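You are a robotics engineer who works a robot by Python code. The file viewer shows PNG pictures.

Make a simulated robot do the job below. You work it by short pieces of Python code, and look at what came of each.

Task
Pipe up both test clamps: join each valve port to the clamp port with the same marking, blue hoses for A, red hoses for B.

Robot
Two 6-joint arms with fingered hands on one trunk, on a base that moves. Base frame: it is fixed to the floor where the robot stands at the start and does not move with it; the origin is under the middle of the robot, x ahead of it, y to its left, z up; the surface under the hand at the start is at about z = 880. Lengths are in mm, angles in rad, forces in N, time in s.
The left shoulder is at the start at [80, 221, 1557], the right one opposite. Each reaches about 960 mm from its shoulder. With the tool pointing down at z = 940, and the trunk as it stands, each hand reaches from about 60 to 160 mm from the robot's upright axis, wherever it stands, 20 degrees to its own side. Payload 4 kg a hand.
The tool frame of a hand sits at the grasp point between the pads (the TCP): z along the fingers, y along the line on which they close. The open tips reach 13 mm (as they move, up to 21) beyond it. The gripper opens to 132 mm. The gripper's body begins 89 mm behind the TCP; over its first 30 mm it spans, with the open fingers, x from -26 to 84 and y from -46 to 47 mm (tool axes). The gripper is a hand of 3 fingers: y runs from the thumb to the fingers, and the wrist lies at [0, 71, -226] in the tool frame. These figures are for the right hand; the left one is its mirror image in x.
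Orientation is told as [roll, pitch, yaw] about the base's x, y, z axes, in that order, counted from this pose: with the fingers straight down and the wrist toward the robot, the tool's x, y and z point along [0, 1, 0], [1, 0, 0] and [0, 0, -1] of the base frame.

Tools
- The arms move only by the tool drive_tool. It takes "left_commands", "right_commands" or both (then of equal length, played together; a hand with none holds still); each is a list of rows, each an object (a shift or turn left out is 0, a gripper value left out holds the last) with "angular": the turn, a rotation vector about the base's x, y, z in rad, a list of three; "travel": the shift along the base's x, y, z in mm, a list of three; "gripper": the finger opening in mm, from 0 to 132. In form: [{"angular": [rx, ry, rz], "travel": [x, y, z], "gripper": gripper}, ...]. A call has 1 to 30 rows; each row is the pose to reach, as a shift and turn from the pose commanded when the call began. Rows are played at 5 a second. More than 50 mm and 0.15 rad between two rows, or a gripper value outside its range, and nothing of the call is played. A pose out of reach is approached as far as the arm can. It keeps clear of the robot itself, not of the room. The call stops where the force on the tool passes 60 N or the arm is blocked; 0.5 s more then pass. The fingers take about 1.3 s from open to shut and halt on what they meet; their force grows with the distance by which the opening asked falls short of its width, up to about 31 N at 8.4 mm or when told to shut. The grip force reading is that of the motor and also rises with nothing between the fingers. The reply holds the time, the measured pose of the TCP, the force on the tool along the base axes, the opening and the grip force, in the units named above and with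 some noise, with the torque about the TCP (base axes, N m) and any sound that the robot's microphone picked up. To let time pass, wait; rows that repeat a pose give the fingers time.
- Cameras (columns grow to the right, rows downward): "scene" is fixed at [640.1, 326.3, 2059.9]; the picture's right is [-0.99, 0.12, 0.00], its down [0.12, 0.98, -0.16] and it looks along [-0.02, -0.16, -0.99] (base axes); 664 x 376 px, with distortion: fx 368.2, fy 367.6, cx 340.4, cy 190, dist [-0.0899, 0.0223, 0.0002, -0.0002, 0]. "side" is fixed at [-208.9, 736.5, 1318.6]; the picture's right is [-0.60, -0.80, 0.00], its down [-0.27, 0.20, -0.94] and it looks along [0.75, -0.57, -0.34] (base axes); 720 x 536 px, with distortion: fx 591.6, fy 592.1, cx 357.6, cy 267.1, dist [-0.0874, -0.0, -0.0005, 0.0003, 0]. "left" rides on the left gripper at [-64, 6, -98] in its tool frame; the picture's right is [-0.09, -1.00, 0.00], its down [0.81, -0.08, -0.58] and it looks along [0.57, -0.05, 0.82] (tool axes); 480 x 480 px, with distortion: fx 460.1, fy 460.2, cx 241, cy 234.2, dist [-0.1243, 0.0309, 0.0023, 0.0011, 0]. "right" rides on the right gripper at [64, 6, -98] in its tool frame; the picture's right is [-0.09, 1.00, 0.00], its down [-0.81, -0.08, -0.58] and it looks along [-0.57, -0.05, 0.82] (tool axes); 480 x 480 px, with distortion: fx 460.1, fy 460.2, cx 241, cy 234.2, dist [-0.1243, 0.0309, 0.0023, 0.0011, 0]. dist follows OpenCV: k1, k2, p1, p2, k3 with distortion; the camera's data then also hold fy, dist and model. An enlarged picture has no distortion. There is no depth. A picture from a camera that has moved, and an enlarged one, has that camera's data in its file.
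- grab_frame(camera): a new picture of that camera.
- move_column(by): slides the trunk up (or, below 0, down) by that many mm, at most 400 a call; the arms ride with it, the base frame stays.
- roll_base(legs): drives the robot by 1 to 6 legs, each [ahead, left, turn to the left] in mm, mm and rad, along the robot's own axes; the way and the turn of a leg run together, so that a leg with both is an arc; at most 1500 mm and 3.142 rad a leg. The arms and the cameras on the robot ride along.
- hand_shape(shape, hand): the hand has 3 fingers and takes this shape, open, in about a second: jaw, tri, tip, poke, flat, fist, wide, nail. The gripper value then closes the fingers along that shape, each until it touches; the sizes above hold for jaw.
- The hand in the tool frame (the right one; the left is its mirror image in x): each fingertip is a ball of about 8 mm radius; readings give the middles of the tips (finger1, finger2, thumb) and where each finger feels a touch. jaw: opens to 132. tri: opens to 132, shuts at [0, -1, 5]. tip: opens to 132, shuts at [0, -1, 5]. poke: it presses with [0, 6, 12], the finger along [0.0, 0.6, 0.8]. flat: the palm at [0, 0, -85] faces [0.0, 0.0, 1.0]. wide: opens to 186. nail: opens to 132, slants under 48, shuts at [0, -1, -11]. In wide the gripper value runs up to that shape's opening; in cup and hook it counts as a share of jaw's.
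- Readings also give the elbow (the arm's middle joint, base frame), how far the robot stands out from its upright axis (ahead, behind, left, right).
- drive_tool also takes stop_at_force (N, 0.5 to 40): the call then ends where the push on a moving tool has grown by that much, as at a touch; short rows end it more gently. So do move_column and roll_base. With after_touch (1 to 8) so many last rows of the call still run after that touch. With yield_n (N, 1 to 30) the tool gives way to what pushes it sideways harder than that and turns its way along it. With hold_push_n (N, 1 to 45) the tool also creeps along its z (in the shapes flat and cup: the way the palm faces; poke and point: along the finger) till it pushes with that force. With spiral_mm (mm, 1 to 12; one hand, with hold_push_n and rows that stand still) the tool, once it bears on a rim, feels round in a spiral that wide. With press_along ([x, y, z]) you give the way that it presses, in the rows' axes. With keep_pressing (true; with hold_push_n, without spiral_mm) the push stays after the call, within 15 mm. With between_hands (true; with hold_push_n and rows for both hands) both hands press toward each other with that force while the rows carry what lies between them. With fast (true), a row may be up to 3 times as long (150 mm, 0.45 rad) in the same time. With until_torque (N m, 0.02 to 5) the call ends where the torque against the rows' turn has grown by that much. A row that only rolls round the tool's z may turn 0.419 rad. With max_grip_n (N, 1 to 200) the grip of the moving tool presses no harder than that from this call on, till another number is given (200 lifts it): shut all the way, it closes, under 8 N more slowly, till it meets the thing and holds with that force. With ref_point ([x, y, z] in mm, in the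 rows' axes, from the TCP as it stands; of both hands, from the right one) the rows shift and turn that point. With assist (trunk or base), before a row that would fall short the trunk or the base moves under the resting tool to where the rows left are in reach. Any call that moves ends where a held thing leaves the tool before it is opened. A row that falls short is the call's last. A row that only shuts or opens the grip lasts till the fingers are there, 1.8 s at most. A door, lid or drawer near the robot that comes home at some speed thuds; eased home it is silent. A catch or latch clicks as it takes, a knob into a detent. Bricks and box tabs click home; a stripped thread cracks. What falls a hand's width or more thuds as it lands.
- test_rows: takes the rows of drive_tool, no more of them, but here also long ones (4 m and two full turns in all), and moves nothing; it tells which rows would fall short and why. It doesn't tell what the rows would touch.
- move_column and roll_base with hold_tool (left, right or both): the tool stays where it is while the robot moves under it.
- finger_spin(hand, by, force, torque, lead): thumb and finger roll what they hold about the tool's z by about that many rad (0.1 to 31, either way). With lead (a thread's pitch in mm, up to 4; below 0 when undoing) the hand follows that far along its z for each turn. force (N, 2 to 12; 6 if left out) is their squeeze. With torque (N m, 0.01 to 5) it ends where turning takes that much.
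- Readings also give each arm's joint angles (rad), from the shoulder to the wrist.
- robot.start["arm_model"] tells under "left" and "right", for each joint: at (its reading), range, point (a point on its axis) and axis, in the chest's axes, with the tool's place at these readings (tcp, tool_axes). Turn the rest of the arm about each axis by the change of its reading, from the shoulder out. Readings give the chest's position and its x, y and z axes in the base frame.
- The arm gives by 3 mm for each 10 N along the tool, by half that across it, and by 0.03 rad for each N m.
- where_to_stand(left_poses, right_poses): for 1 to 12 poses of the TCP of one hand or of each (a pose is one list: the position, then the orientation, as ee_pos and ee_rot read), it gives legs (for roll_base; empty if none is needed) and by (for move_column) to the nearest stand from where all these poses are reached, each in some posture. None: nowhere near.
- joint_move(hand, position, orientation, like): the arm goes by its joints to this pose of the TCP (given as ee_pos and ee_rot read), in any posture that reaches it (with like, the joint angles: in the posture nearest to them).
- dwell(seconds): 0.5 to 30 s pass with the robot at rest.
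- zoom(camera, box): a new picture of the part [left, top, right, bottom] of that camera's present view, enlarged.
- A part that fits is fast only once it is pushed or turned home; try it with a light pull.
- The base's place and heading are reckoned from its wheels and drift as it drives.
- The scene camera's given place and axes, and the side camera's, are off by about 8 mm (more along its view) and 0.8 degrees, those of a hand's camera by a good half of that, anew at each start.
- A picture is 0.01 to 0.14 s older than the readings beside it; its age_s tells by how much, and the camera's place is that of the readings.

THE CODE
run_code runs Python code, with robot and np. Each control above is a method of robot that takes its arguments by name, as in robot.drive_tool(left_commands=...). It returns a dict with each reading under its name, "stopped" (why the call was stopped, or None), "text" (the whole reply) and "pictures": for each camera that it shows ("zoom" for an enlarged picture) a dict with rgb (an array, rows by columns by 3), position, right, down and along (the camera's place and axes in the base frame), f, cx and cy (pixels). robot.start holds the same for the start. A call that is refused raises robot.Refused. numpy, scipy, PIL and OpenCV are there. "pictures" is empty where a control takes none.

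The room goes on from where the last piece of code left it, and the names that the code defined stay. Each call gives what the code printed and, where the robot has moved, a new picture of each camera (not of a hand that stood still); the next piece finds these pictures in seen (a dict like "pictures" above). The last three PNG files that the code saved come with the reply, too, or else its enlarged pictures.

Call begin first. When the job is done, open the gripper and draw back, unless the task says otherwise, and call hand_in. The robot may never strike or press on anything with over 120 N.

Request:
begin()

```text
The code runs in /workdir/runs/start0.
clock: 0.0
left_ee_pos: [729.0, 221.1, 1026.6]
left_ee_rot: [0.0, -0.501, -0.002]
left_contact_force: [0.3, 0.1, -0.1]
left_wrist_torque: [-0.05, -0.01, 0.0]
left_finger_gap: 132.0
left_grip_force: 0.0
left_shape: jaw
left_fingertips: [[-11.4, 73.8, 4.9], [12.6, 73.7, 4.8], [-0.7, -75.1, 4.4]]
left_joint angles: [0.0, 0.639, 0.0, 0.991, 0.0, -1.826, 0.0]
left_elbow: [332.0, 217.0, 1276.2]
right_ee_pos: [639.4, -237.1, 984.9]
right_ee_rot: [0.0, 0.003, 0.0]
right_contact_force: [1.1, 0.1, -0.4]
right_wrist_torque: [0.0, 0.02, -0.01]
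right_finger_gap: 132.0
right_grip_force: 0.2
right_shape: jaw
right_fingertips: [[12.3, 74.3, 4.7], [-11.6, 73.7, 5.3], [0.0, -75.3, 3.5]]
right_joint angles: [0.028, 0.829, 0.0, 0.501, -0.019, -2.026, -0.03]
right_elbow: [381.9, -231.2, 1333.1]
trunk travel left (down, up): [-810.0, 30.0]
robot x, y, heading: [0.3, 0.1, -0.0]
stands out: [807.0, 290.0, 292.0, 295.0]
chest position: [6.0, -1.3, 1557.2]
chest axes: [[1.0, 0.0, -0.0038], [0.0, 1.0, 0.0], [0.0038, 0.0, 1.0]]
at 0 s; pictures: scene, right, left, side
```

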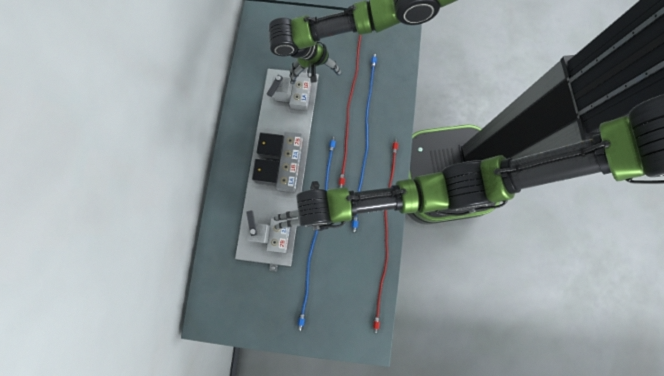

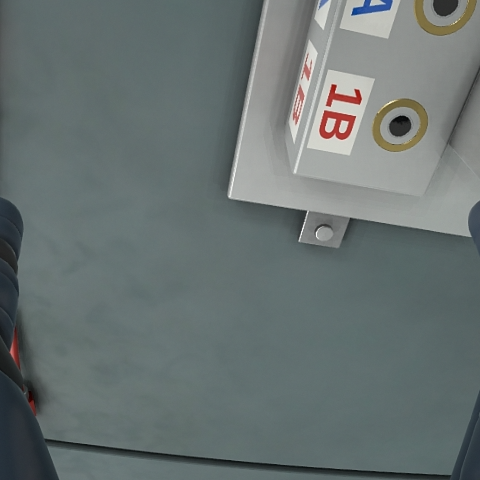

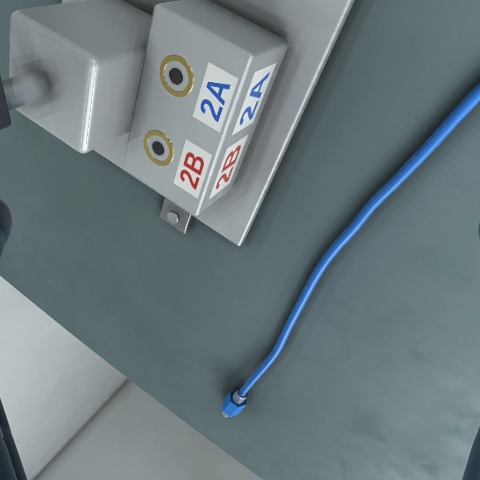

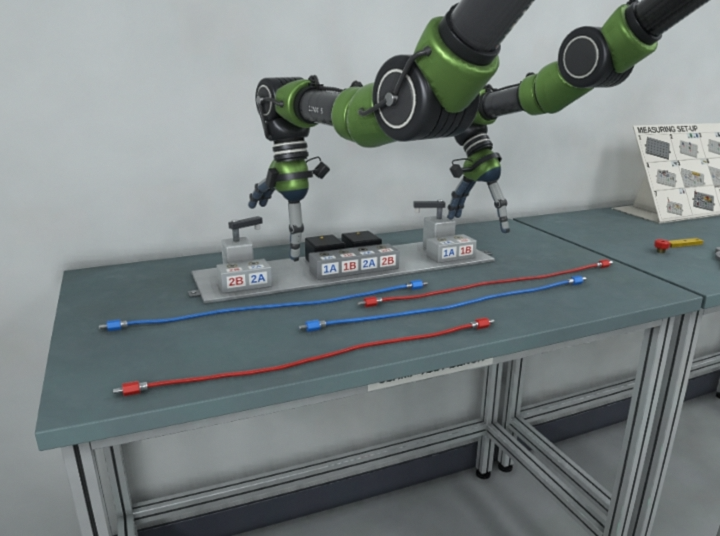

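```python
import numpy as np, cv2
from PIL import Image
print(robot.start.keys())
for k,v in robot.start['pictures'].items():
    print(k,{a:(b if a!='rgb' else b.shape) for a,b in v.items()})
print(robot.start['arm_model'])
r=robot.zoom(camera='side',box=[180,190,510,320])
r=robot.zoom(camera='scene',box=[220,40,420,200])
r=robot.zoom(camera='scene',box=[220,190,420,350])
```

```text
dict_keys(['stopped', 'text', 'clock', 'left_ee_pos', 'left_ee_rot', 'left_contact_force', 'left_wrist_torque', 'left_finger_gap', 'left_grip_force', 'left_shape', 'left_fingertips', 'left_joint angles', 'left_elbow', 'right_ee_pos', 'right_ee_rot', 'right_contact_force', 'right_wrist_torque', 'right_finger_gap', 'right_grip_force', 'right_shape', 'right_fingertips', 'right_joint angles', 'right_elbow', 'trunk travel left (down, up)', 'robot x, y, heading', 'stands out', 'chest position', 'chest axes', 'pictures', 'arm_model'])
scene {'position': array([ 640.1,  326.3, 2059.9]), 'right': array([-0.9926,  0.1213,  0.    ]), 'down': array([ 0.1196,  0.9793, -0.1633]), 'along': array([-0.0198, -0.1621, -0.9866]), 'f': 368.2, 'cx': 340.4, 'cy': 190.0, 'fy': 367.6, 'dist': array([-0.0899,  0.0223,  0.0002, -0.0002,  0.    ]), 'model': 'radial', 'age_s': 0.103, 'rgb': (376, 664, 3)}
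right {'position': array([ 645.9, -174.2, 1083.4]), 'right': array([ 0.9957, -0.0928, -0.0018]), 'down': array([-0.0748, -0.8136,  0.5767]), 'along': array([-0.0549, -0.5741, -0.8169]), 'f': 460.1, 'cx': 241.0, 'cy': 234.2, 'fy': 460.2, 'dist': array([-0.1243,  0.0309,  0.0023,  0.0011,  0.    ]), 'model': 'radial', 'age_s': 0.113, 'rgb': (480, 480, 3)}
left {'position': array([ 686.3,  156.9, 1115.1]), 'right': array([-0.8743, -0.0915, -0.4767]), 'down': array([-0.3412,  0.8144,  0.4695]), 'along': array([ 0.3452,  0.5732, -0.7432]), 'f': 460.1, 'cx': 241.0, 'cy': 234.2, 'fy': 460.2, 'dist': array([-0.1243,  0.0309,  0.0023,  0.0011,  0.    ]), 'model': 'radial', 'age_s': 0.099, 'rgb': (480, 480, 3)}
side {'position': array([-208.9,  736.5, 1318.6]), 'right': array([-0.6007, -0.7995,  0.    ]), 'down': array([-0.2693,  0.2023, -0.9416]), 'along': array([ 0.7528, -0.5656, -0.3368]), 'f': 591.6, 'cx': 357.6, 'cy': 267.1, 'fy': 592.1, 'dist': array([-0.0874, -0.    , -0.0005,  0.0003,  0.    ]), 'model': 'radial', 'age_s': 0.107, 'rgb': (536, 720, 3)}
{'left': {'at': [0.0, 0.63914, 0.0, 0.99047, 0.0, -1.82509, -0.00017], 'range': [[-1.8675, 1.8675], [-1.15192, 2.16421], [0.0, 0.0], [0.03491, 2.56563], [-2.86234, 2.86234], [-2.00713, 2.00713], [-3.00197, 3.00197]], 'point': [[73.7, 220.9, 104.0], [74.1, 220.9, 0.4], [141.6, 220.9, -89.6], [329.3, 220.9, -276.9], [440.9, 220.9, -308.0], [673.0, 220.9, -293.4], [659.7, 220.9, -362.1]], 'axis': [[-0.0038, 0.0, 1.0], [0.0, -1.0, 0.0], [0.0, 0.0, 0.0], [0.0, -1.0, 0.0], [-0.998, 0.0, -0.0626], [0.0, -1.0, 0.0], [0.1905, 0.0, 0.9817]], 'slides': [False, False, False, False, False, False, False], 'tcp': [720.6, 220.9, -525.0], 'tool_axes': [[0.0001, 1.0, 0.0], [0.8745, -0.0001, 0.4851], [0.4851, -0.0001, -0.8745]]}, 'right': {'at':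 [0.02758, 0.8299, 0.0, 0.50021, -0.01972, -2.02563, -0.02985], 'range': [[-1.8675, 1.8675], [-1.15192, 2.16421], [0.0, 0.0], [0.03491, 2.56563], [-2.86234, 2.86234], [-2.00713, 2.00713], [-3.00197, 3.00197]], 'point': [[73.7, -220.8, 104.0], [74.1, -220.8, 0.4], [157.4, -223.0, -75.2], [377.1, -229.1, -223.5], [474.6, -231.8, -286.1], [700.6, -238.0, -340.7], [655.9, -238.0, -394.6]], 'axis': [[0.0038, 0.0, -1.0], [-0.0275, -0.9996, -0.0001], [0.0, 0.0, 0.0], [-0.0275, -0.9996, -0.0001], [0.9717, -0.0268, -0.2347], [-0.0229, -0.9996, 0.019], [-0.6381, 0.0, -0.7699]], 'slides': [False, False, False, False, False, False, False], 'tcp': [631.2, -238.0, -566.7], 'tool_axes': [[0.0, 1.0, 0.0], [1.0, 0.0, 0.0061], [0.0061, 0.0, -1.0]]}}
at 0 s; pictures: 002_zoom.png, 003_zoom.png, 004_zoom.png
```

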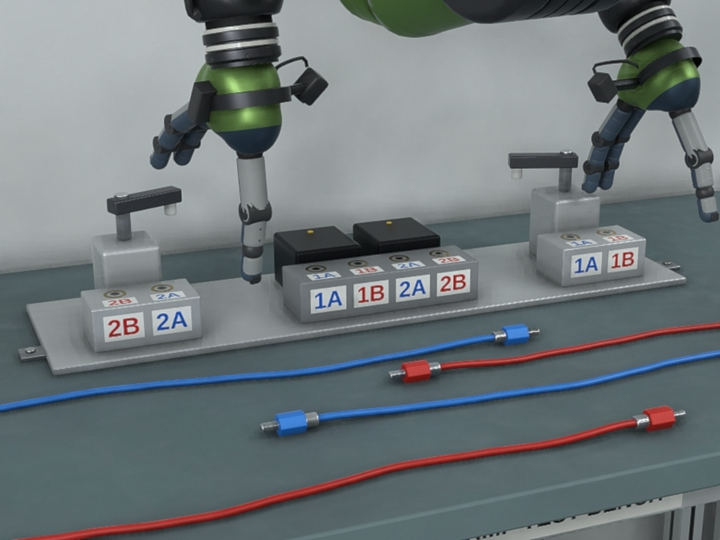

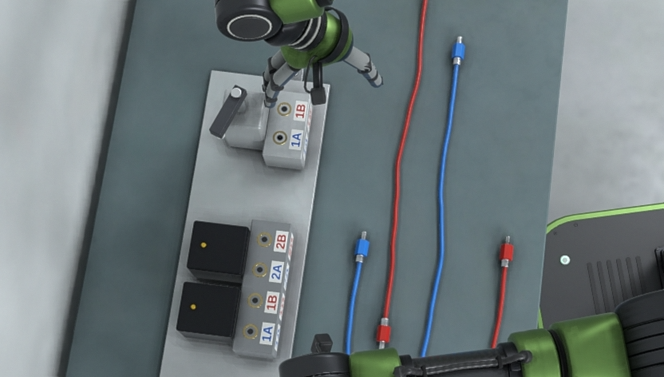

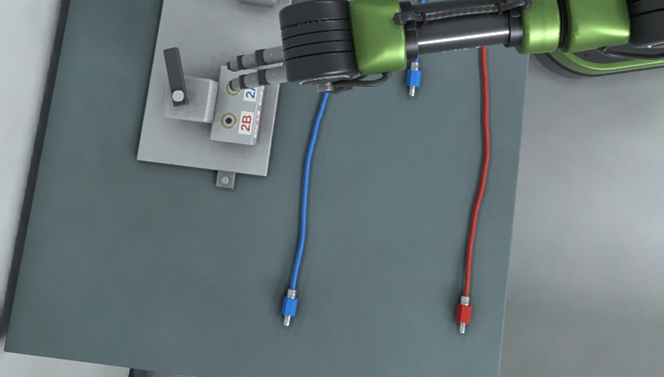

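```python
from scipy.spatial.transform import Rotation as Rot
np.set_printoptions(precision=2,suppress=True,linewidth=160)
R0=np.array([[0,1,0],[1,0,0],[0,0,-1.]]).T
def rpy2R(r): return Rot.from_euler('xyz',r).as_matrix()@R0
def R2rpy(R): return Rot.from_matrix(R@R0.T).as_euler('xyz')
def K_of(c):
    return np.array([[c['f'],0,c['cx']],[0,c.get('fy',c['f']),c['cy']],[0,0,1.]]), np.array(c.get('dist',np.zeros(5)),float)
def ray(c,u,v):
    K,d=K_of(c)
    p=cv2.undistortPointsIter(np.array([[[u,v]]],float),K,d,None,None,(3,50,1e-9))[0,0]
    r=np.array(c['right'])*p[0]+np.array(c['down'])*p[1]+np.array(c['along'])
    return np.array(c['position'],float), r/np.linalg.norm(r)
def atz(c,u,v,z):
    o,r=ray(c,u,v); return o+r*(z-o[2])/r[2]
def proj(c,P):
    K,d=K_of(c); P=np.atleast_2d(P)-np.array(c['position'])
    Q=np.stack([P@c['right'],P@c['down'],P@c['along']],1)
    return cv2.projectPoints(Q,np.zeros(3),np.zeros(3),K,d)[0][:,0]
def tri(rays):
    A=np.zeros((3,3));b=np.zeros(3)
    for o,r in rays:
        M=np.eye(3)-np.outer(r,r);A+=M;b+=M@o
    p=np.linalg.solve(A,b)
    return p,[float(np.linalg.norm((np.eye(3)-np.outer(r,r))@(p-o))) for o,r in rays]
S=robot.start['pictures']
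for n,(u,v) in dict(b1L=(302,322),b1R=(332,146),b2L=(355,225),b2R=(373,61),r1L=(341,183),r2L=(377,324),r2R=(395,148)).items():
    print(n,atz(S['scene'],u,v,888))
for n,(u,v) in dict(b1L=(113,326),b1R=(416,284),b2L=(313,325),b2R=(577,281),r1L=(372,301),r1R=(604,264),r2L=(131,388),r2R=(484,323)).items():
    print(n,atz(S['side'],u,v,888))
print('c1B',tri([ray(S['right'],400,125),ray(S['side'],457.5,235),ray(S['scene'],305.5,85.5-13)]))
print(atz(S['right'],400,125,930),atz(S['right'],445,5,930))
print(atz(S['left'],177,75,930),atz(S['left'],159,148,930))
r=robot.zoom(camera='left',box=[195,365,275,445])
r=robot.zoom(camera='right',box=[340,65,460,185])
r=robot.zoom(camera='side',box=[100,360,180,420])
print(r['pictures']['zoom'].keys())
```

```text
b1L [784.01 529.18 888.  ]
b1R [626.21 -15.75 888.  ]
b2L [584.2  251.51 888.  ]
b2R [ 449.23 -303.48  888.  ]
r1L [611.87 111.16 888.  ]
r2L [555.47 563.18 888.  ]
r2R [420.72  15.96 888.  ]
b1L [765.74 528.35 888.  ]
b1R [602.99 -19.81 888.  ]
b2L [565.72 249.29 888.  ]
b2R [ 415.45 -295.39  888.  ]
r1L [587.59 104.51 888.  ]
r1R [ 440.02 -437.45  888.  ]
r2L [543.85 565.26 888.  ]
r2R [395.64  10.97 888.  ]
c1B (array([ 693.36, -245.04,  934.12]), [6.928030268421081, 12.841014794729048, 19.492767403712186])
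[ 696.35 -239.72  930.  ] [ 707.61 -199.82  930.  ]
[816.07 222.61 930.  ] [826.98 264.93 930.  ]
dict_keys(['position', 'right', 'down', 'along', 'f', 'cx', 'cy', 'age_s', 'rgb'])
at 0 s; pictures: 005_zoom.png, 006_zoom.png, 007_zoom.png
```

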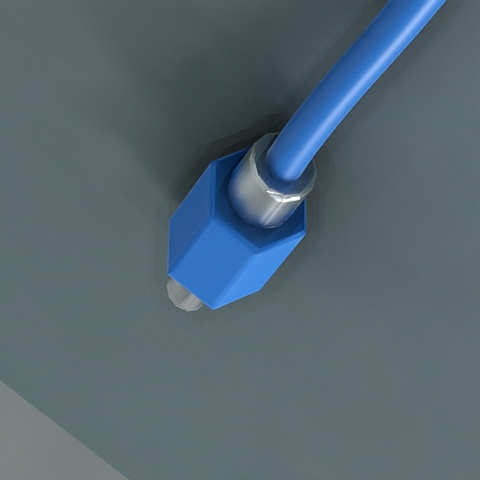

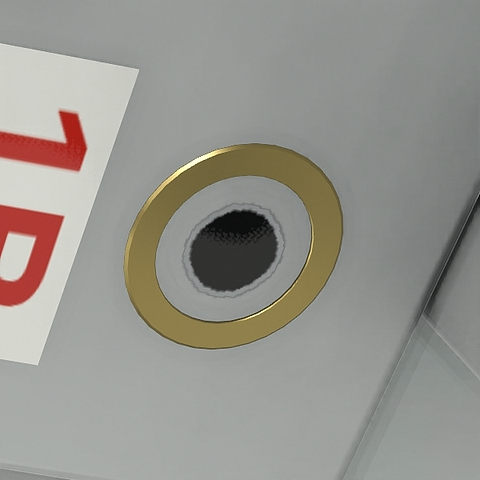

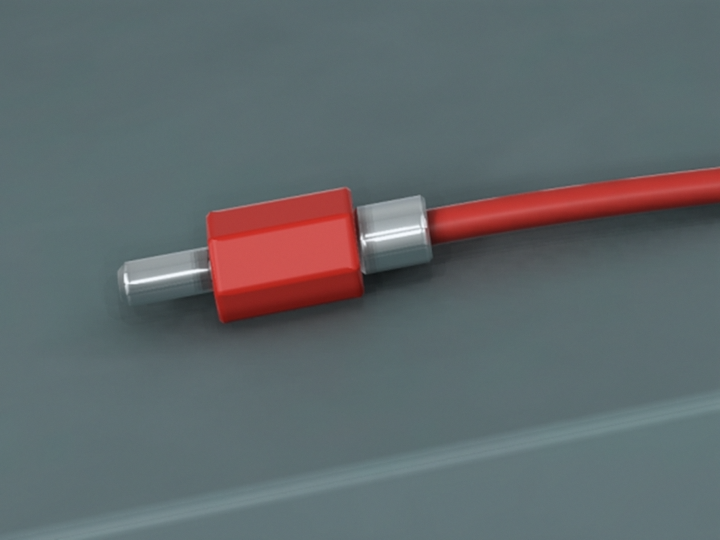

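```python
import pickle, os
ST={}
LOG=[]
def upd(r):
    for k,v in r.items():
        if k not in('pictures',): ST[k]=v
    return r
upd(robot.start)
def pose(h): return np.array(ST[h+'_ee_pos'],float), rpy2R(ST[h+'_ee_rot'])
def show(h,r=None):
    print(h,'pos',np.array(ST[h+'_ee_pos']),'rot',ST[h+'_ee_rot'],'F',ST[h+'_contact_force'],'T',ST[h+'_wrist_torque'],'gap',ST[h+'_finger_gap'],'gf',ST[h+'_grip_force'],'stopped',ST.get('stopped'))
def rows_to(p0,Ra,p1,Rb,step=40,astep=0.12,grip=None,n=None):
    d=np.array(p1,float)-p0; w=Rot.from_matrix(Rb@Ra.T).as_rotvec()
    if n is None: n=max(1,int(np.ceil(max(np.linalg.norm(d)/step,np.linalg.norm(w)/astep))))
    rows=[]
    for i in range(1,n+1):
        row={'travel':(d*i/n).tolist(),'angular':(w*i/n).tolist()}
        if grip is not None: row['gripper']=float(grip)
        rows.append(row)
    return rows
def drive(h,rows,**kw):
    return upd(robot.drive_tool(**{h+'_commands':rows},**kw))
def goto(h,p=None,R=None,step=40,astep=0.12,grip=None,hold=0,**kw):
    p0,Ra=pose(h)
    if p is None:p=p0
    if R is None:R=Ra
    rows=rows_to(p0,Ra,p,R,step,astep,grip)
    if len(rows)+hold>30:
        rows=rows_to(p0,Ra,p,R,grip=grip,n=30-hold)
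    rows+= [rows[-1]]*hold
    r=drive(h,rows,**kw)
    if r['stopped']: print('STOPPED',r['stopped'])
    return r
def rel(h,d=(0,0,0),w=(0,0,0),step=40,astep=0.12,grip=None,hold=0,**kw):
    rows=rows_to(np.zeros(3),np.eye(3),np.array(d,float),Rot.from_rotvec(w).as_matrix(),step,astep,grip)
    rows+=[rows[-1]]*hold
    r=drive(h,rows,**kw)
    if r['stopped']: print('STOPPED',r['stopped'])
    return r
def test(h,p,R):
    p0,Ra=pose(h)
    r=robot.test_rows(**{h+'_commands':rows_to(p0,Ra,p,R,n=6)})
    return r['text']
r=rel('right',(0,0,80))
print(r['text'])
for sh in ['jaw','tri','tip','nail']:
    upd(robot.hand_shape(shape=sh,hand='right'))
    for g in [50,30,16]:
        r=rel('right',grip=g)
        print(sh,g,r['right_finger_gap'],r['right_fingertips'])
    z=robot.zoom(camera='side',box=[430,90,550,210])
    Image.fromarray(np.hstack([z['pictures']['zoom']['rgb'][:480],r['pictures']['right']['rgb']])).save(f'shape_{sh}.png')
```

```text
clock: 0.7
left_ee_pos: [729.0, 221.3, 1026.4]
left_ee_rot: [-0.001, -0.498, 0.0]
left_contact_force: [0.0, 0.4, 0.1]
left_wrist_torque: [0.02, 0.0, 0.01]
left_finger_gap: 132.0
left_grip_force: 0.1
left_shape: jaw
left_fingertips: [[-11.4, 73.8, 4.9], [12.6, 73.7, 4.8], [-0.7, -75.1, 4.4]]
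left_joint angles: [0.0, 0.641, 0.0, 0.988, 0.0, -1.826, 0.0]
left_elbow: [332.0, 217.0, 1276.2]
right_ee_pos: [639.4, -237.2, 987.6]
right_ee_rot: [0.0, 0.005, 0.0]
right_contact_force: [-0.5, 0.5, -1.3]
right_wrist_torque: [0.04, 0.0, 0.03]
right_finger_gap: 132.0
right_grip_force: 0.0
right_shape: jaw
right_fingertips: [[12.3, 74.3, 4.7], [-11.6, 73.7, 5.3], [0.0, -75.3, 3.5]]
right_joint angles: [0.028, 0.833, 0.0, 0.501, -0.019, -2.03, -0.03]
right_elbow: [383.6, -229.5, 1333.6]
right hand out of reach, approached as far as the arm can: row 1 (row 1: joint 5 at its end (1 is at the shoulder); short by 37.0 mm and 0.0 rad)
right joints allow a turn about the tool's z of: [2.967, -2.967]
trunk travel left (down, up): [-810.0, 30.0]
robot x, y, heading: [0.3, 0.1, -0.0]
stands out: [807.0, 290.0, 292.0, 294.0]
chest position: [6.0, -1.2, 1557.2]
chest axes: [[1.0, 0.0, -0.0038], [0.0, 1.0, 0.0], [0.0038, 0.0, 1.0]]
jaw 50 48.1 [[11.9, 32.0, 6.3], [-12.1, 31.6, 6.3], [-0.3, -33.4, 4.3]]
jaw 30 28.6 [[13.3, 22.6, 4.3], [-12.1, 22.2, 4.9], [-0.1, -25.1, 3.9]]
jaw 16 15.7 [[11.8, 14.5, 4.5], [-11.7, 15.5, 5.3], [0.4, -17.4, 4.5]]
Traceback (most recent call last):
  File "code3", line 53, in <module>
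    Image.fromarray(np.hstack([z['pictures']['zoom']['rgb'][:480],r['pictures']['right']['rgb']])).save(f'shape_{sh}.png')
                                                                  ~~~~~~~~~~~~~^^^^^^^^^
KeyError: 'right'
at 6 s; pictures: scene, right, side, 013_zoom.png
```

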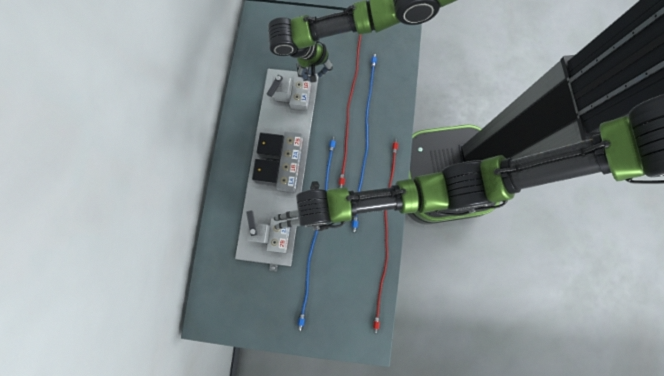

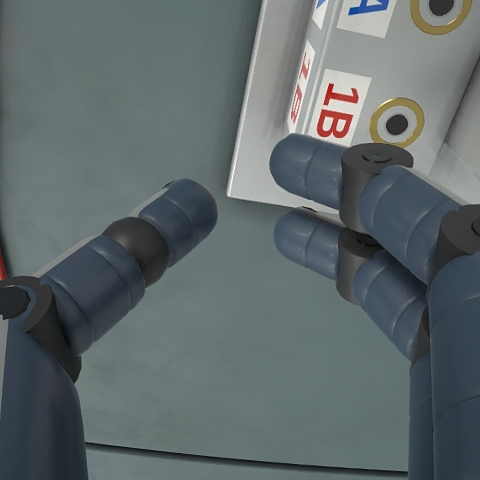

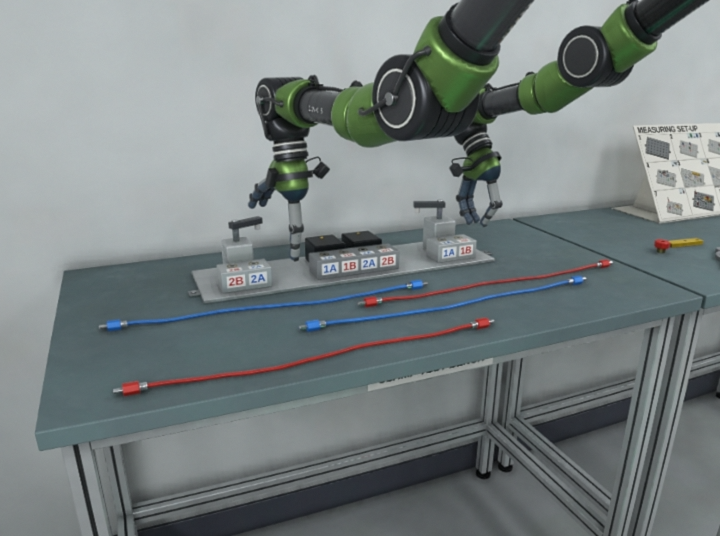

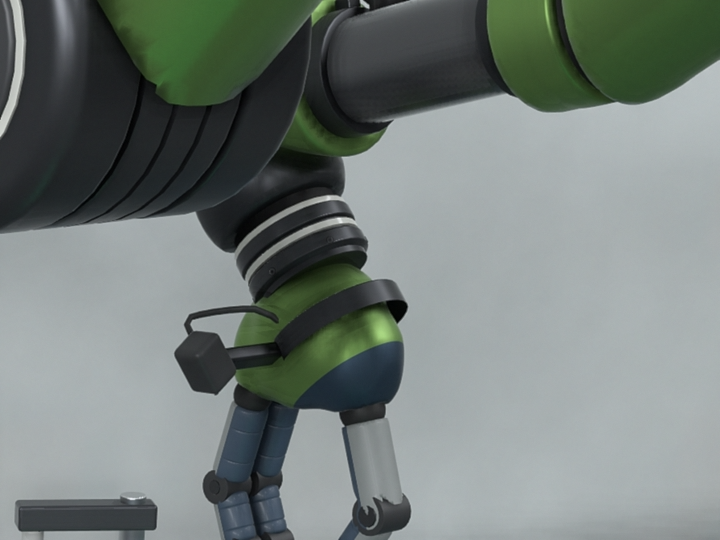

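```python
from scipy.optimize import least_squares
AM=robot.start['arm_model']
JI=[0,1,3,4,5,6]
def chest(): return np.array(ST['chest position'],float), np.array(ST['chest axes'],float).T
def fk_chest(h,q,pts=False):
    m=AM[h]; R=np.eye(3); t=np.zeros(3); P=[]
    for i in range(7):
        a=np.array(m['axis'][i],float); p=np.array(m['point'][i],float)
        P.append(R@p+t)
        if i==2: continue
        a/=np.linalg.norm(a)
        Ri=cv2.Rodrigues(a*(q[i]-m['at'][i]))[0]
        t=t+R@(p-Ri@p); R=R@Ri
    T=np.array(m['tool_axes'],float).T
    out=(R@np.array(m['tcp'])+t, R@T)
    return out+(np.array(P),) if pts else out
def fk(h,q,ch=None,pts=False):
    c,C=ch if ch is not None else chest()
    o=fk_chest(h,q,pts)
    if pts: return c+C@o[0],C@o[1],c+o[2]@C.T
    return c+C@o[0],C@o[1]
def ik(h,p,R,seeds=None,ch=None,n=12):
    rg=np.array(AM[h]['range'])[JI]; sols=[]
    rng=np.random.default_rng(0)
    if seeds is None:
        seeds=[np.array([0,0.6,0,1.0,a,b,c]) for a,b,c in [(0,-1,0),(0,-1,2.5),(0,-1,-2.5),(1.5,-1,0),(-1.5,-1,0),(1.5,1,0),(-1.5,1,0),(2.5,1,2.5),(-2.5,1,-2.5),(1.5,1,-2),(-1.5,1,2),(1.5,-1,2),(-1.5,-1,-2),(1.5,1,2),(-1.5,1,-2),(1.5,-1,-2),(-1.5,-1,2)]]
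    def full(x):
        q=np.zeros(7);q[JI]=x;return q
    def res(x):
        pp,RR=fk(h,full(x),ch)
        return np.r_[(pp-p)/200,cv2.Rodrigues(RR@R.T)[0].ravel()]
    for s in seeds:
        x0=np.clip(np.array(s)[JI],rg[:,0]+1e-3,rg[:,1]-1e-3)
        o=least_squares(res,x0,bounds=(rg[:,0],rg[:,1]),max_nfev=40)
        if o.cost<1e-5:
            q=full(o.x)
            if not any(np.abs(q-k).max()<0.05 for k,_ in sols):
                sols.append((q,float(np.min(np.minimum(o.x-rg[:,0],rg[:,1]-o.x)))))
    return sorted(sols,key=lambda s:-s[1])
for h in ['left','right']:
    p,R=fk(h,ST[h+'_joint angles']); print(p,R2rpy(R),ST[h+'_ee_pos'],ST[h+'_ee_rot'])
print(r['pictures'].keys())
def grab(c): return robot.grab_frame(camera=c)['pictures'][c]
def zoom(c,box): return robot.zoom(camera=c,box=[int(round(b)) for b in box])['pictures']['zoom']
for sh in ['tri','tip','nail']:
    upd(robot.hand_shape(shape=sh,hand='right'))
    for g in [50,30,16]:
        r=rel('right',grip=g)
        print(sh,g,r['right_finger_gap'],r['right_fingertips'])
    z=zoom('side',[430,140,530,240])
    Image.fromarray(np.hstack([z['rgb'][:480],grab('right')['rgb']])).save(f'shape_{sh}.png')
```

```text
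[ 724.76  219.62 1029.65] [ 0.  -0.5  0. ] [729.1, 221.3, 1026.6] [-0.001, -0.498, 0.0]
[ 636.09 -239.38  990.33] [ 0. -0. -0.] [639.3, -237.3, 987.7] [0.0, 0.005, 0.0]
dict_keys([])
tri 50 48.9 [[12.6, 33.5, 5.0], [-12.3, 32.3, 4.2], [0.2, -34.8, 4.2]]
tri 30 29.5 [[11.7, 23.4, 5.0], [-12.2, 22.9, 4.8], [-0.5, -23.8, 3.9]]
tri 16 15.8 [[12.4, 15.9, 5.1], [-11.8, 16.4, 5.1], [-0.5, -16.9, 4.3]]
tip 50 49.7 [[11.3, 32.5, 5.2], [-12.5, 33.2, 6.0], [-0.5, -34.3, 4.3]]
tip 30 29.7 [[11.6, 22.8, 5.5], [-12.2, 22.6, 4.8], [-0.3, -24.2, 3.8]]
tip 16 16.3 [[12.6, 15.1, 4.8], [-11.8, 14.9, 4.9], [0.0, -16.3, 3.8]]
nail 50 50.0 [[11.8, 33.5, -8.7], [-12.6, 32.5, -9.0], [0.1, -34.0, -11.2]]
nail 30 28.8 [[11.9, 21.7, -11.5], [-12.3, 21.9, -11.1], [-0.1, -22.9, -11.7]]
nail 16 14.6 [[11.7, 14.1, -10.8], [-12.3, 14.8, -10.8], [0.7, -17.6, -12.1]]
at 25 s; pictures: scene, side, shape_tri.png, shape_tip.png, shape_nail.png
```

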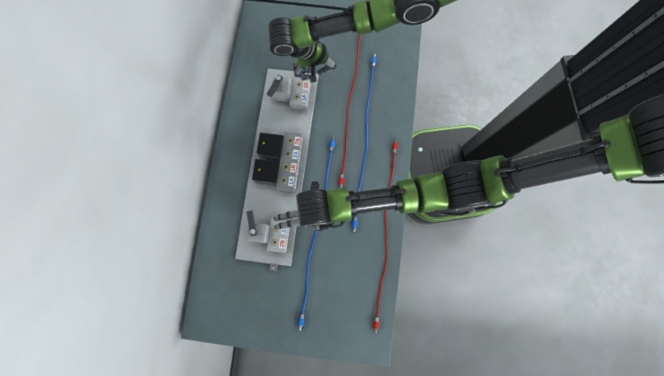

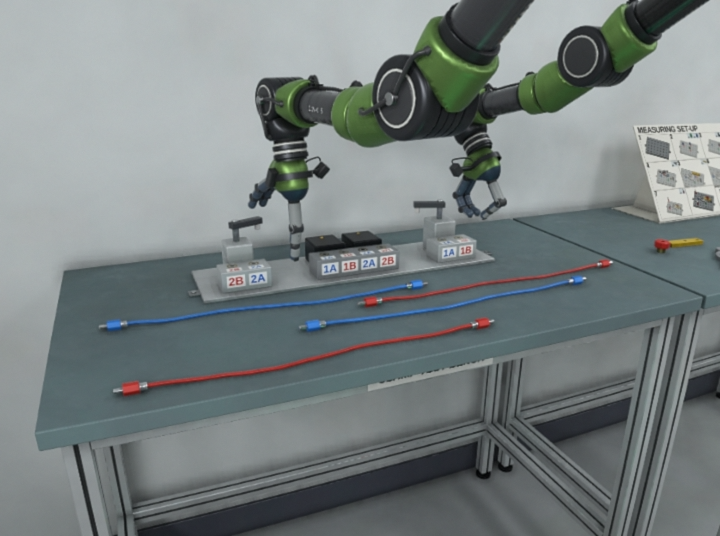

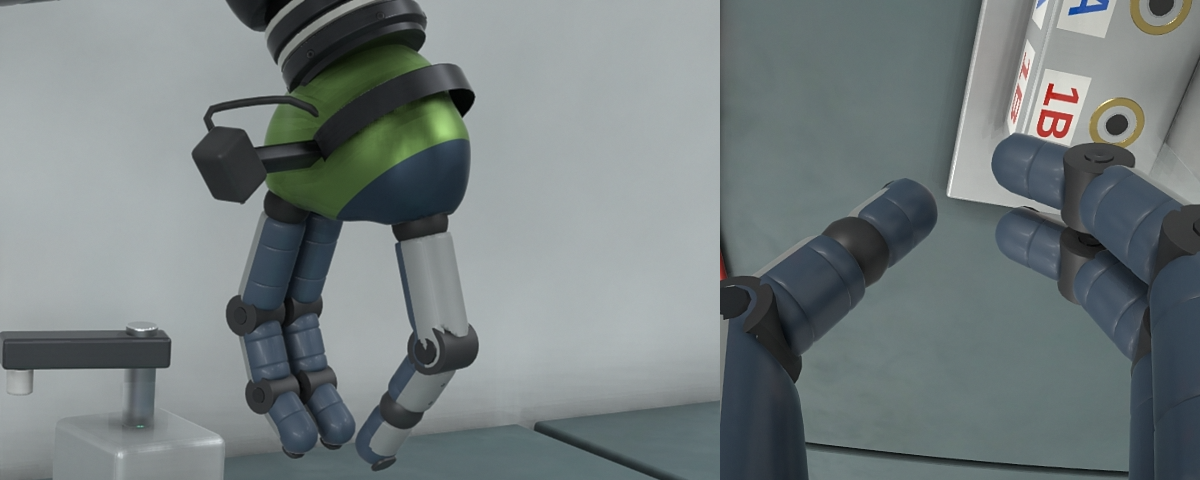

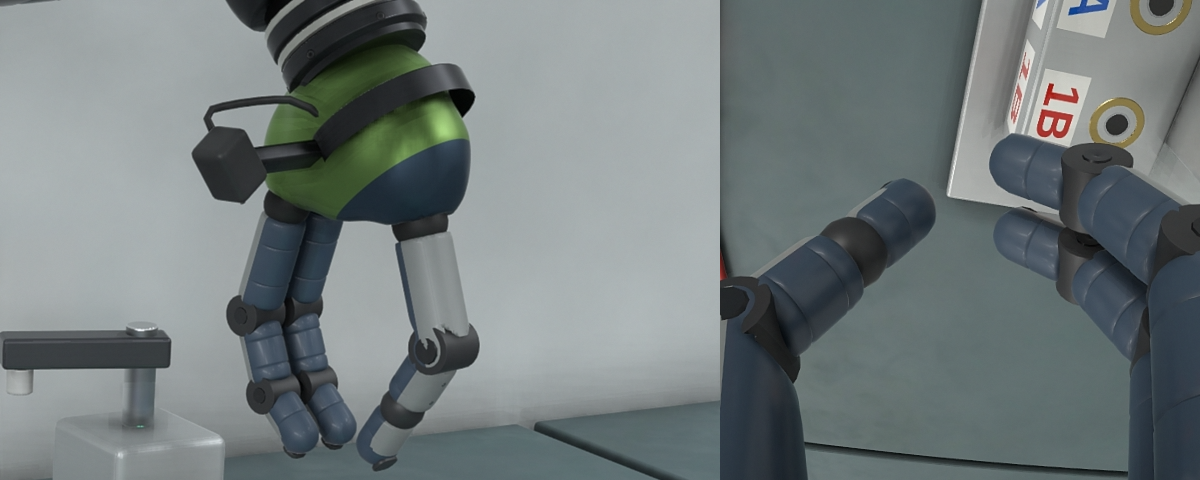

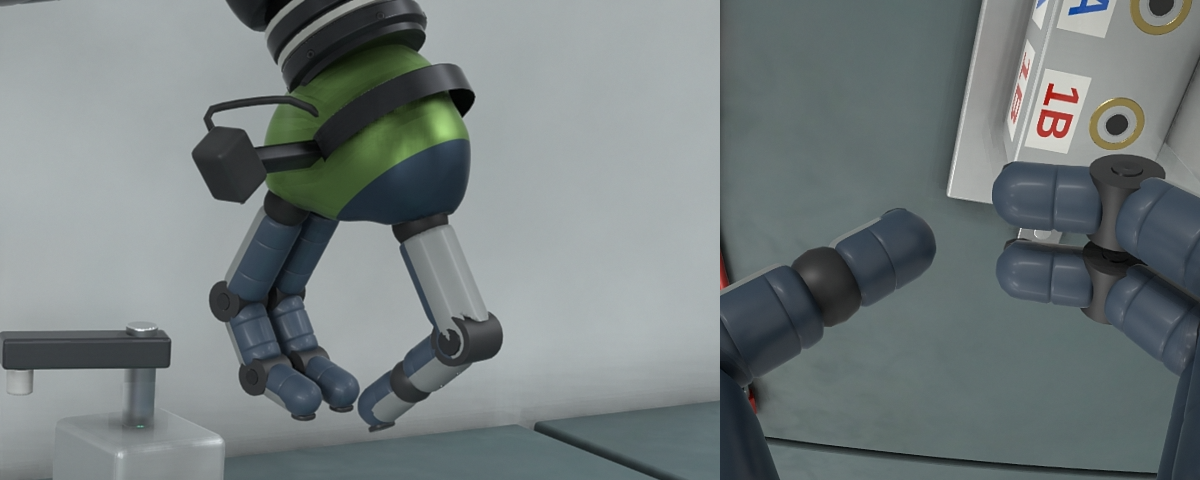

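```python
upd(robot.hand_shape(shape='jaw',hand='right'))
print(ST['right_finger_gap'])
goto('right',(600,-237,1000),rpy2R([0,-0.25,0]))
goto('right',(640,-237,1080),rpy2R([0,-0.6,0]))
goto('left',(729,221,1090),rpy2R([0,-0.6,0]))
show('right');show('left')
OBS=[]
def snap(c,tag=''):
    r=robot.grab_frame(camera=c); im=r['pictures'][c]
    OBS.append(dict(cam=c,im=im,tag=tag)); return im
r=robot.grab_frame(camera='right'); print(r.keys())
for c in ['left','right','scene','side']: snap(c)
```

```text
128.3
right pos [ 641.  -238.6  986.9] rot [0.0, -0.004, 0.0] F [-0.3, 0.5, 0.8] T [0.01, -0.02, 0.02] gap 131.9 gf 0.0 stopped None
left pos [ 724.3  220.6 1091.2] rot [0.003, -0.599, -0.001] F [-0.2, -0.1, 0.1] T [-0.01, 0.0, -0.01] gap 132.0 gf 0.2 stopped None
dict_keys(['stopped', 'text', 'taken', 'pictures'])
at 29 s; pictures: scene, right, left, side
```

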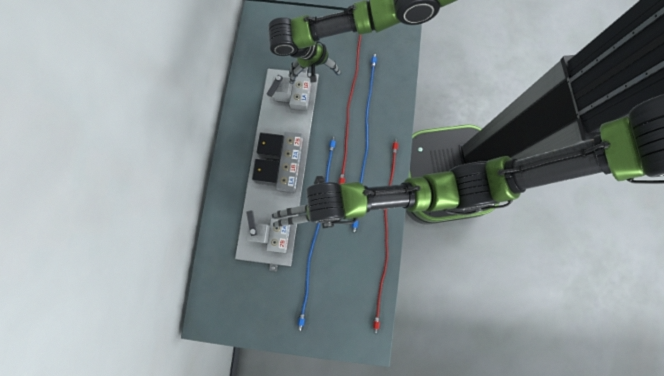

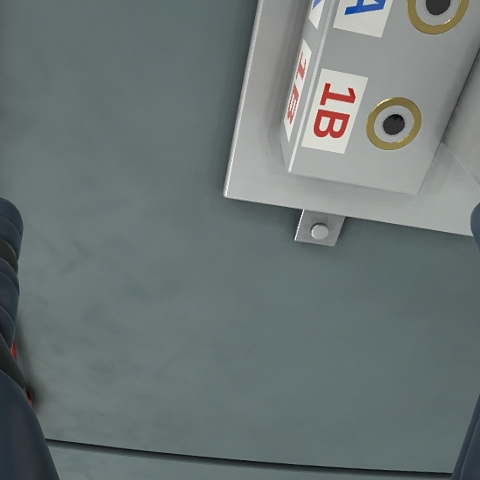

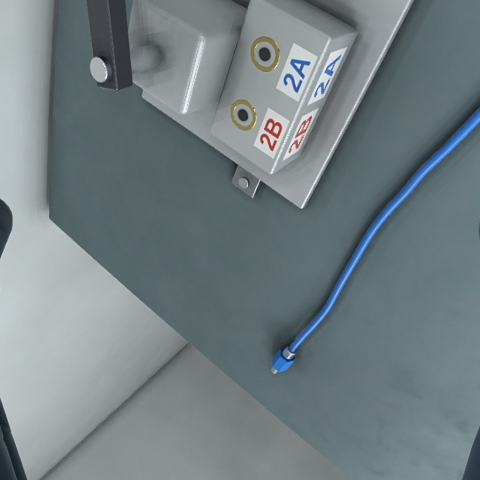

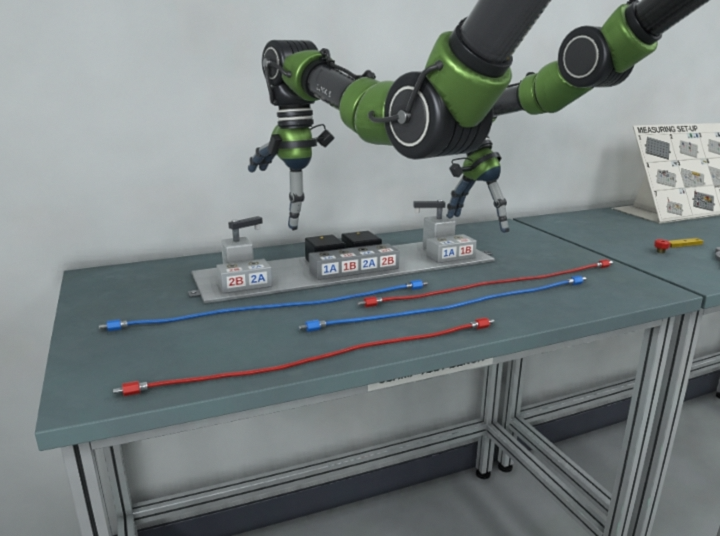

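```python
print(ST['text'])
print(test('right',(600,-237,1000),rpy2R([0,-0.25,0])))
print(test('right',(700,-237,1080),rpy2R([0,-0.6,0])))
print(ik('right',np.array((600,-237,1000)),rpy2R([0,-0.25,0])))
print(ik('right',np.array((640,-237,1080)),rpy2R([0,-0.6,0])))
```

```text
clock: 28.6
left_ee_pos: [724.3, 220.6, 1091.2]
left_ee_rot: [0.003, -0.599, -0.001]
left_contact_force: [-0.2, -0.1, 0.1]
left_wrist_torque: [-0.01, 0.0, -0.01]
left_finger_gap: 132.0
left_grip_force: 0.2
left_shape: jaw
left_fingertips: [[-11.4, 73.8, 4.9], [12.6, 73.7, 4.8], [-0.7, -75.1, 4.4]]
left_joint angles: [0.0, 0.56, 0.0, 1.297, -0.003, -1.95, 0.0]
left_elbow: [312.6, 222.3, 1261.0]
right_ee_pos: [641.0, -238.6, 986.9]
right_ee_rot: [0.0, -0.004, 0.0]
right_contact_force: [-0.3, 0.5, 0.8]
right_wrist_torque: [0.01, -0.02, 0.02]
right_finger_gap: 131.9
right_grip_force: 0.0
right_shape: jaw
right_fingertips: [[12.4, 73.5, 5.2], [-11.8, 73.8, 5.4], [-0.1, -75.4, 4.2]]
right_joint angles: [0.028, 0.833, 0.0, 0.501, -0.019, -2.023, -0.03]
right_elbow: [380.6, -230.0, 1333.5]
left joints allow a turn about the tool's z of: [2.967, -2.967]
trunk travel left (down, up): [-810.0, 30.0]
robot x, y, heading: [0.3, 0.1, -0.0]
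stands out: [800.0, 290.0, 292.0, 295.0]
chest position: [5.8, -1.3, 1557.2]
chest axes: [[1.0, 0.0, -0.0037], [0.0, 1.0, 0.0001], [0.0037, -0.0001, 1.0]]
right hand would fall short: row 1, 2, 3, 4, 5, 6 (row 1: joint 5 at its end (1 is at the shoulder); short by 8.0 mm and 0.035 rad; no clear posture reaches the last pose from here; it does with the base 450.0 mm ahead and 0.0 to the left; it does with the tool turned by [0.0, -0.262, 0.0] rad about the base axes; with assist the robot looks for a place from which the rows are in reach)
right fingertips at the last pose, as now bent (base frame): [[669.0, -226.0, 1016.0], [669.0, -250.0, 1016.0], [525.0, -238.0, 980.0]]
right hand would fall short: row 1, 2, 3, 4, 5, 6 (row 1: joint 5 at its end (1 is at the shoulder); short by 18.0 mm and 0.087 rad; another posture of the arm reaches the last pose; with assist the robot looks for a place from which the rows are in reach)
right fingertips at the last pose, as now bent (base frame): [[760.0, -226.0, 1120.0], [760.0, -250.0, 1120.0], [637.0, -238.0, 1037.0]]
[]
[]
at 29 s; pictures: scene, side
```

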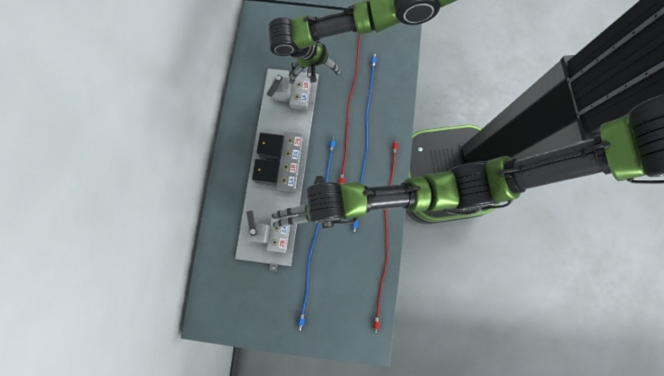

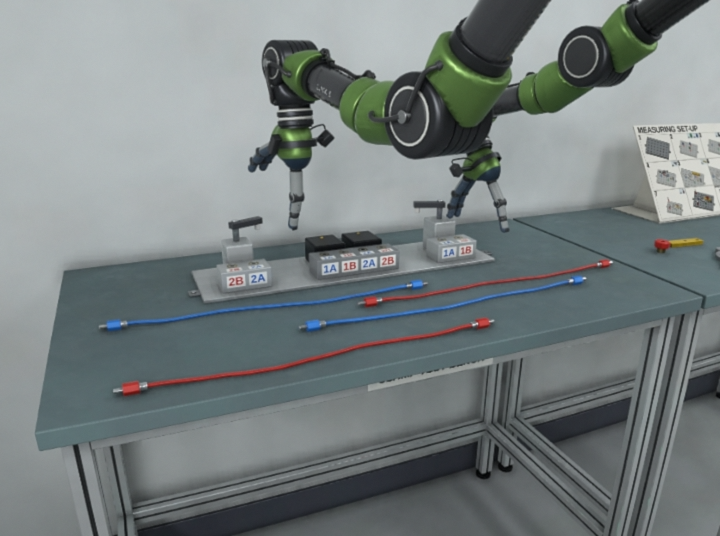

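```python
def ik_fast(h,p,R,ch=None):
    # analytic: wrist point then elbow-down arm, both wrist flips; refined numerically
    m=AM[h]; c,C=ch if ch is not None else chest()
    pc=C.T@(np.array(p,float)-c); Rc=C.T@R
    T=np.array(m['tool_axes'],float).T; P=np.array(m['point'],float); A=np.array(m['axis'],float); at=np.array(m['at'])
    wt=T.T@(P[5]-np.array(m['tcp'])); W=pc+Rc@wt
    s=1 if h=='left' else -1
    S=P[1]; d=W-S; az=np.arctan2(d[1],d[0]); r=np.hypot(d[0],d[1])
    def pl(v): return np.array([np.hypot(v[0],v[1])*np.sign(v[0]),v[2]])
    u=pl(P[3]-P[1]); f=pl(P[5]-P[3]); L1=np.linalg.norm(u); L2=np.linalg.norm(f)
    D=np.hypot(r,d[2]); cg=(D*D-L1*L1-L2*L2)/(2*L1*L2)
    if abs(cg)>1: return []
    g=np.arccos(cg); a1=np.arctan2(d[2],r)-np.arctan2(L2*np.sin(g),L1+L2*np.cos(g))
    a10=np.arctan2(u[1],u[0]); g0=np.arctan2(f[1],f[0])-a10
    q=at.copy(); q[0]=az*s; q[1]=at[1]+a1-a10; q[3]=at[3]+g-g0
    Rf=np.eye(3)
    for i in (0,1,3): Rf=Rf@cv2.Rodrigues(A[i]/np.linalg.norm(A[i])*(q[i]-at[i]))[0]
    a5,a6,a7=[A[i]/np.linalg.norm(A[i]) for i in (4,5,6)]
    M=Rf.T@Rc@T.T   # = R5 R6 R7
    v=M@a7; out=[]
    # solve a5.(R6 a7)=a5.v
    k1=a5@a7-(a5@a6)*(a6@a7); k2=a5@np.cross(a6,a7); k3=a5@v-(a5@a6)*(a6@a7); n=np.hypot(k1,k2)
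    for sg in (1,-1):
        t6=np.arctan2(k2,k1)+sg*np.arccos(np.clip(k3/n,-1,1))
        R6=cv2.Rodrigues(a6*t6)[0]; w=R6@a7
        wp=w-a5*(a5@w); vp=v-a5*(a5@v); t5=np.arctan2(a5@np.cross(wp,vp),wp@vp)
        R7=R6.T@cv2.Rodrigues(a5*t5)[0].T@M; t7=Rot.from_matrix(R7).as_rotvec()@a7
        qq=q.copy(); qq[4:]=(at[4:]+np.array([t5,t6,t7])+np.pi)%(2*np.pi)-np.pi
        rg=np.array(m['range'])[JI]; mg=np.minimum(qq[JI]-rg[:,0],rg[:,1]-qq[JI])
        out.append((qq,float(mg.min())))
    return sorted(out,key=lambda s:s[0][5])
for h in ['left','right']:
    print(ik_fast(h,*pose(h)),ST[h+'_joint angles'])
c,C=chest()
for dz in (30,0):
  for yaw in (0,-0.27,0.27,-0.6):
    print('dz',dz,'yaw',yaw)
    for y in (100,-20,-220,-440):
        row=[]
        for x in range(350,751,50):
            s=ik_fast('right',(x,y,893),rpy2R([0,0,yaw]),(c+[0,0,dz],C))
            row.append(s[0][1] if s else np.nan)
        print(y,np.array(row))
```

```text
[(array([ 0.  ,  0.57,  0.  ,  1.26, -0.  , -1.94, -0.  ]), 0.0688421310876921), (array([0.  , 0.57, 0.  , 1.26, 3.14, 1.94, 3.14]), -0.27674422373458496)] [0.0, 0.56, 0.0, 1.297, -0.003, -1.95, 0.0]
[(array([ 0.03,  0.9 ,  0.  ,  0.36, -0.02, -1.95, -0.03]), 0.05516431777722608), (array([0.03, 0.9 , 0.  , 0.36, 3.12, 1.95, 3.11]), -0.2610797220327341)] [0.028, 0.833, 0.0, 0.501, -0.019, -2.023, -0.03]
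dz 30 yaw 0
100 [0.17 0.21 0.3   nan  nan  nan  nan  nan  nan]
-20 [0.01 0.03 0.08 0.2   nan  nan  nan  nan  nan]
-220 [-0.1  -0.09 -0.05  0.03  0.21   nan   nan   nan   nan]
-440 [0.03 0.05 0.1  0.24  nan  nan  nan  nan  nan]
dz 30 yaw -0.27
100 [0.27 0.29 0.38  nan  nan  nan  nan  nan  nan]
-20 [0.1  0.11 0.14 0.23  nan  nan  nan  nan  nan]
-220 [-0.08 -0.07 -0.03  0.04  0.21   nan   nan   nan   nan]
-440 [-0.03 -0.    0.06  0.24   nan   nan   nan   nan   nan]
dz 30 yaw 0.27
100 [0.1  0.16  nan  nan  nan  nan  nan  nan  nan]
-20 [-0.05 -0.02  0.04  0.19   nan   nan   nan   nan   nan]
-220 [-0.09 -0.07 -0.03  0.04  0.21   nan   nan   nan   nan]
-440 [0.12 0.13 0.16 0.26  nan  nan  nan  nan  nan]
dz 30 yaw -0.6
100 [0.43 0.43 0.47  nan  nan  nan  nan  nan  nan]
-20 [0.25 0.24 0.26 0.31  nan  nan  nan  nan  nan]
-220 [-0.02 -0.    0.03  0.1   0.23   nan   nan   nan   nan]
-440 [-0.07 -0.03  0.05  0.24   nan   nan   nan   nan   nan]
dz 0 yaw 0
100 [0.08 0.1  0.18  nan  nan  nan  nan  nan  nan]
-20 [-0.07 -0.06 -0.03  0.05   nan   nan   nan   nan   nan]
-220 [-0.19 -0.18 -0.15 -0.08  0.03   nan   nan   nan   nan]
-440 [-0.06 -0.05 -0.01  0.08   nan   nan   nan   nan   nan]
dz 0 yaw -0.27
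100 [0.19 0.2  0.24  nan  nan  nan  nan  nan  nan]
-20 [0.02 0.02 0.04 0.11 0.29  nan  nan  nan  nan]
-220 [-0.17 -0.16 -0.13 -0.07  0.05   nan   nan   nan   nan]
-440 [-0.12 -0.1  -0.05  0.05   nan   nan   nan   nan   nan]
dz 0 yaw 0.27
100 [-0.01  0.04  0.14   nan   nan   nan   nan   nan   nan]
-20 [-0.14 -0.12 -0.07  0.03   nan   nan   nan   nan   nan]
-220 [-0.17 -0.16 -0.13 -0.07  0.05   nan   nan   nan   nan]
-440 [0.04 0.04 0.07 0.13  nan  nan  nan  nan  nan]
dz 0 yaw -0.6
100 [0.35 0.34 0.37 0.45  nan  nan  nan  nan  nan]
-20 [0.17 0.16 0.17 0.21 0.32  nan  nan  nan  nan]
-220 [-0.1  -0.09 -0.06 -0.01  0.09   nan   nan   nan   nan]
-440 [-0.16 -0.13 -0.07  0.05   nan   nan   nan   nan   nan]
at 29 s; pictures: none, as the robot has not moved
```

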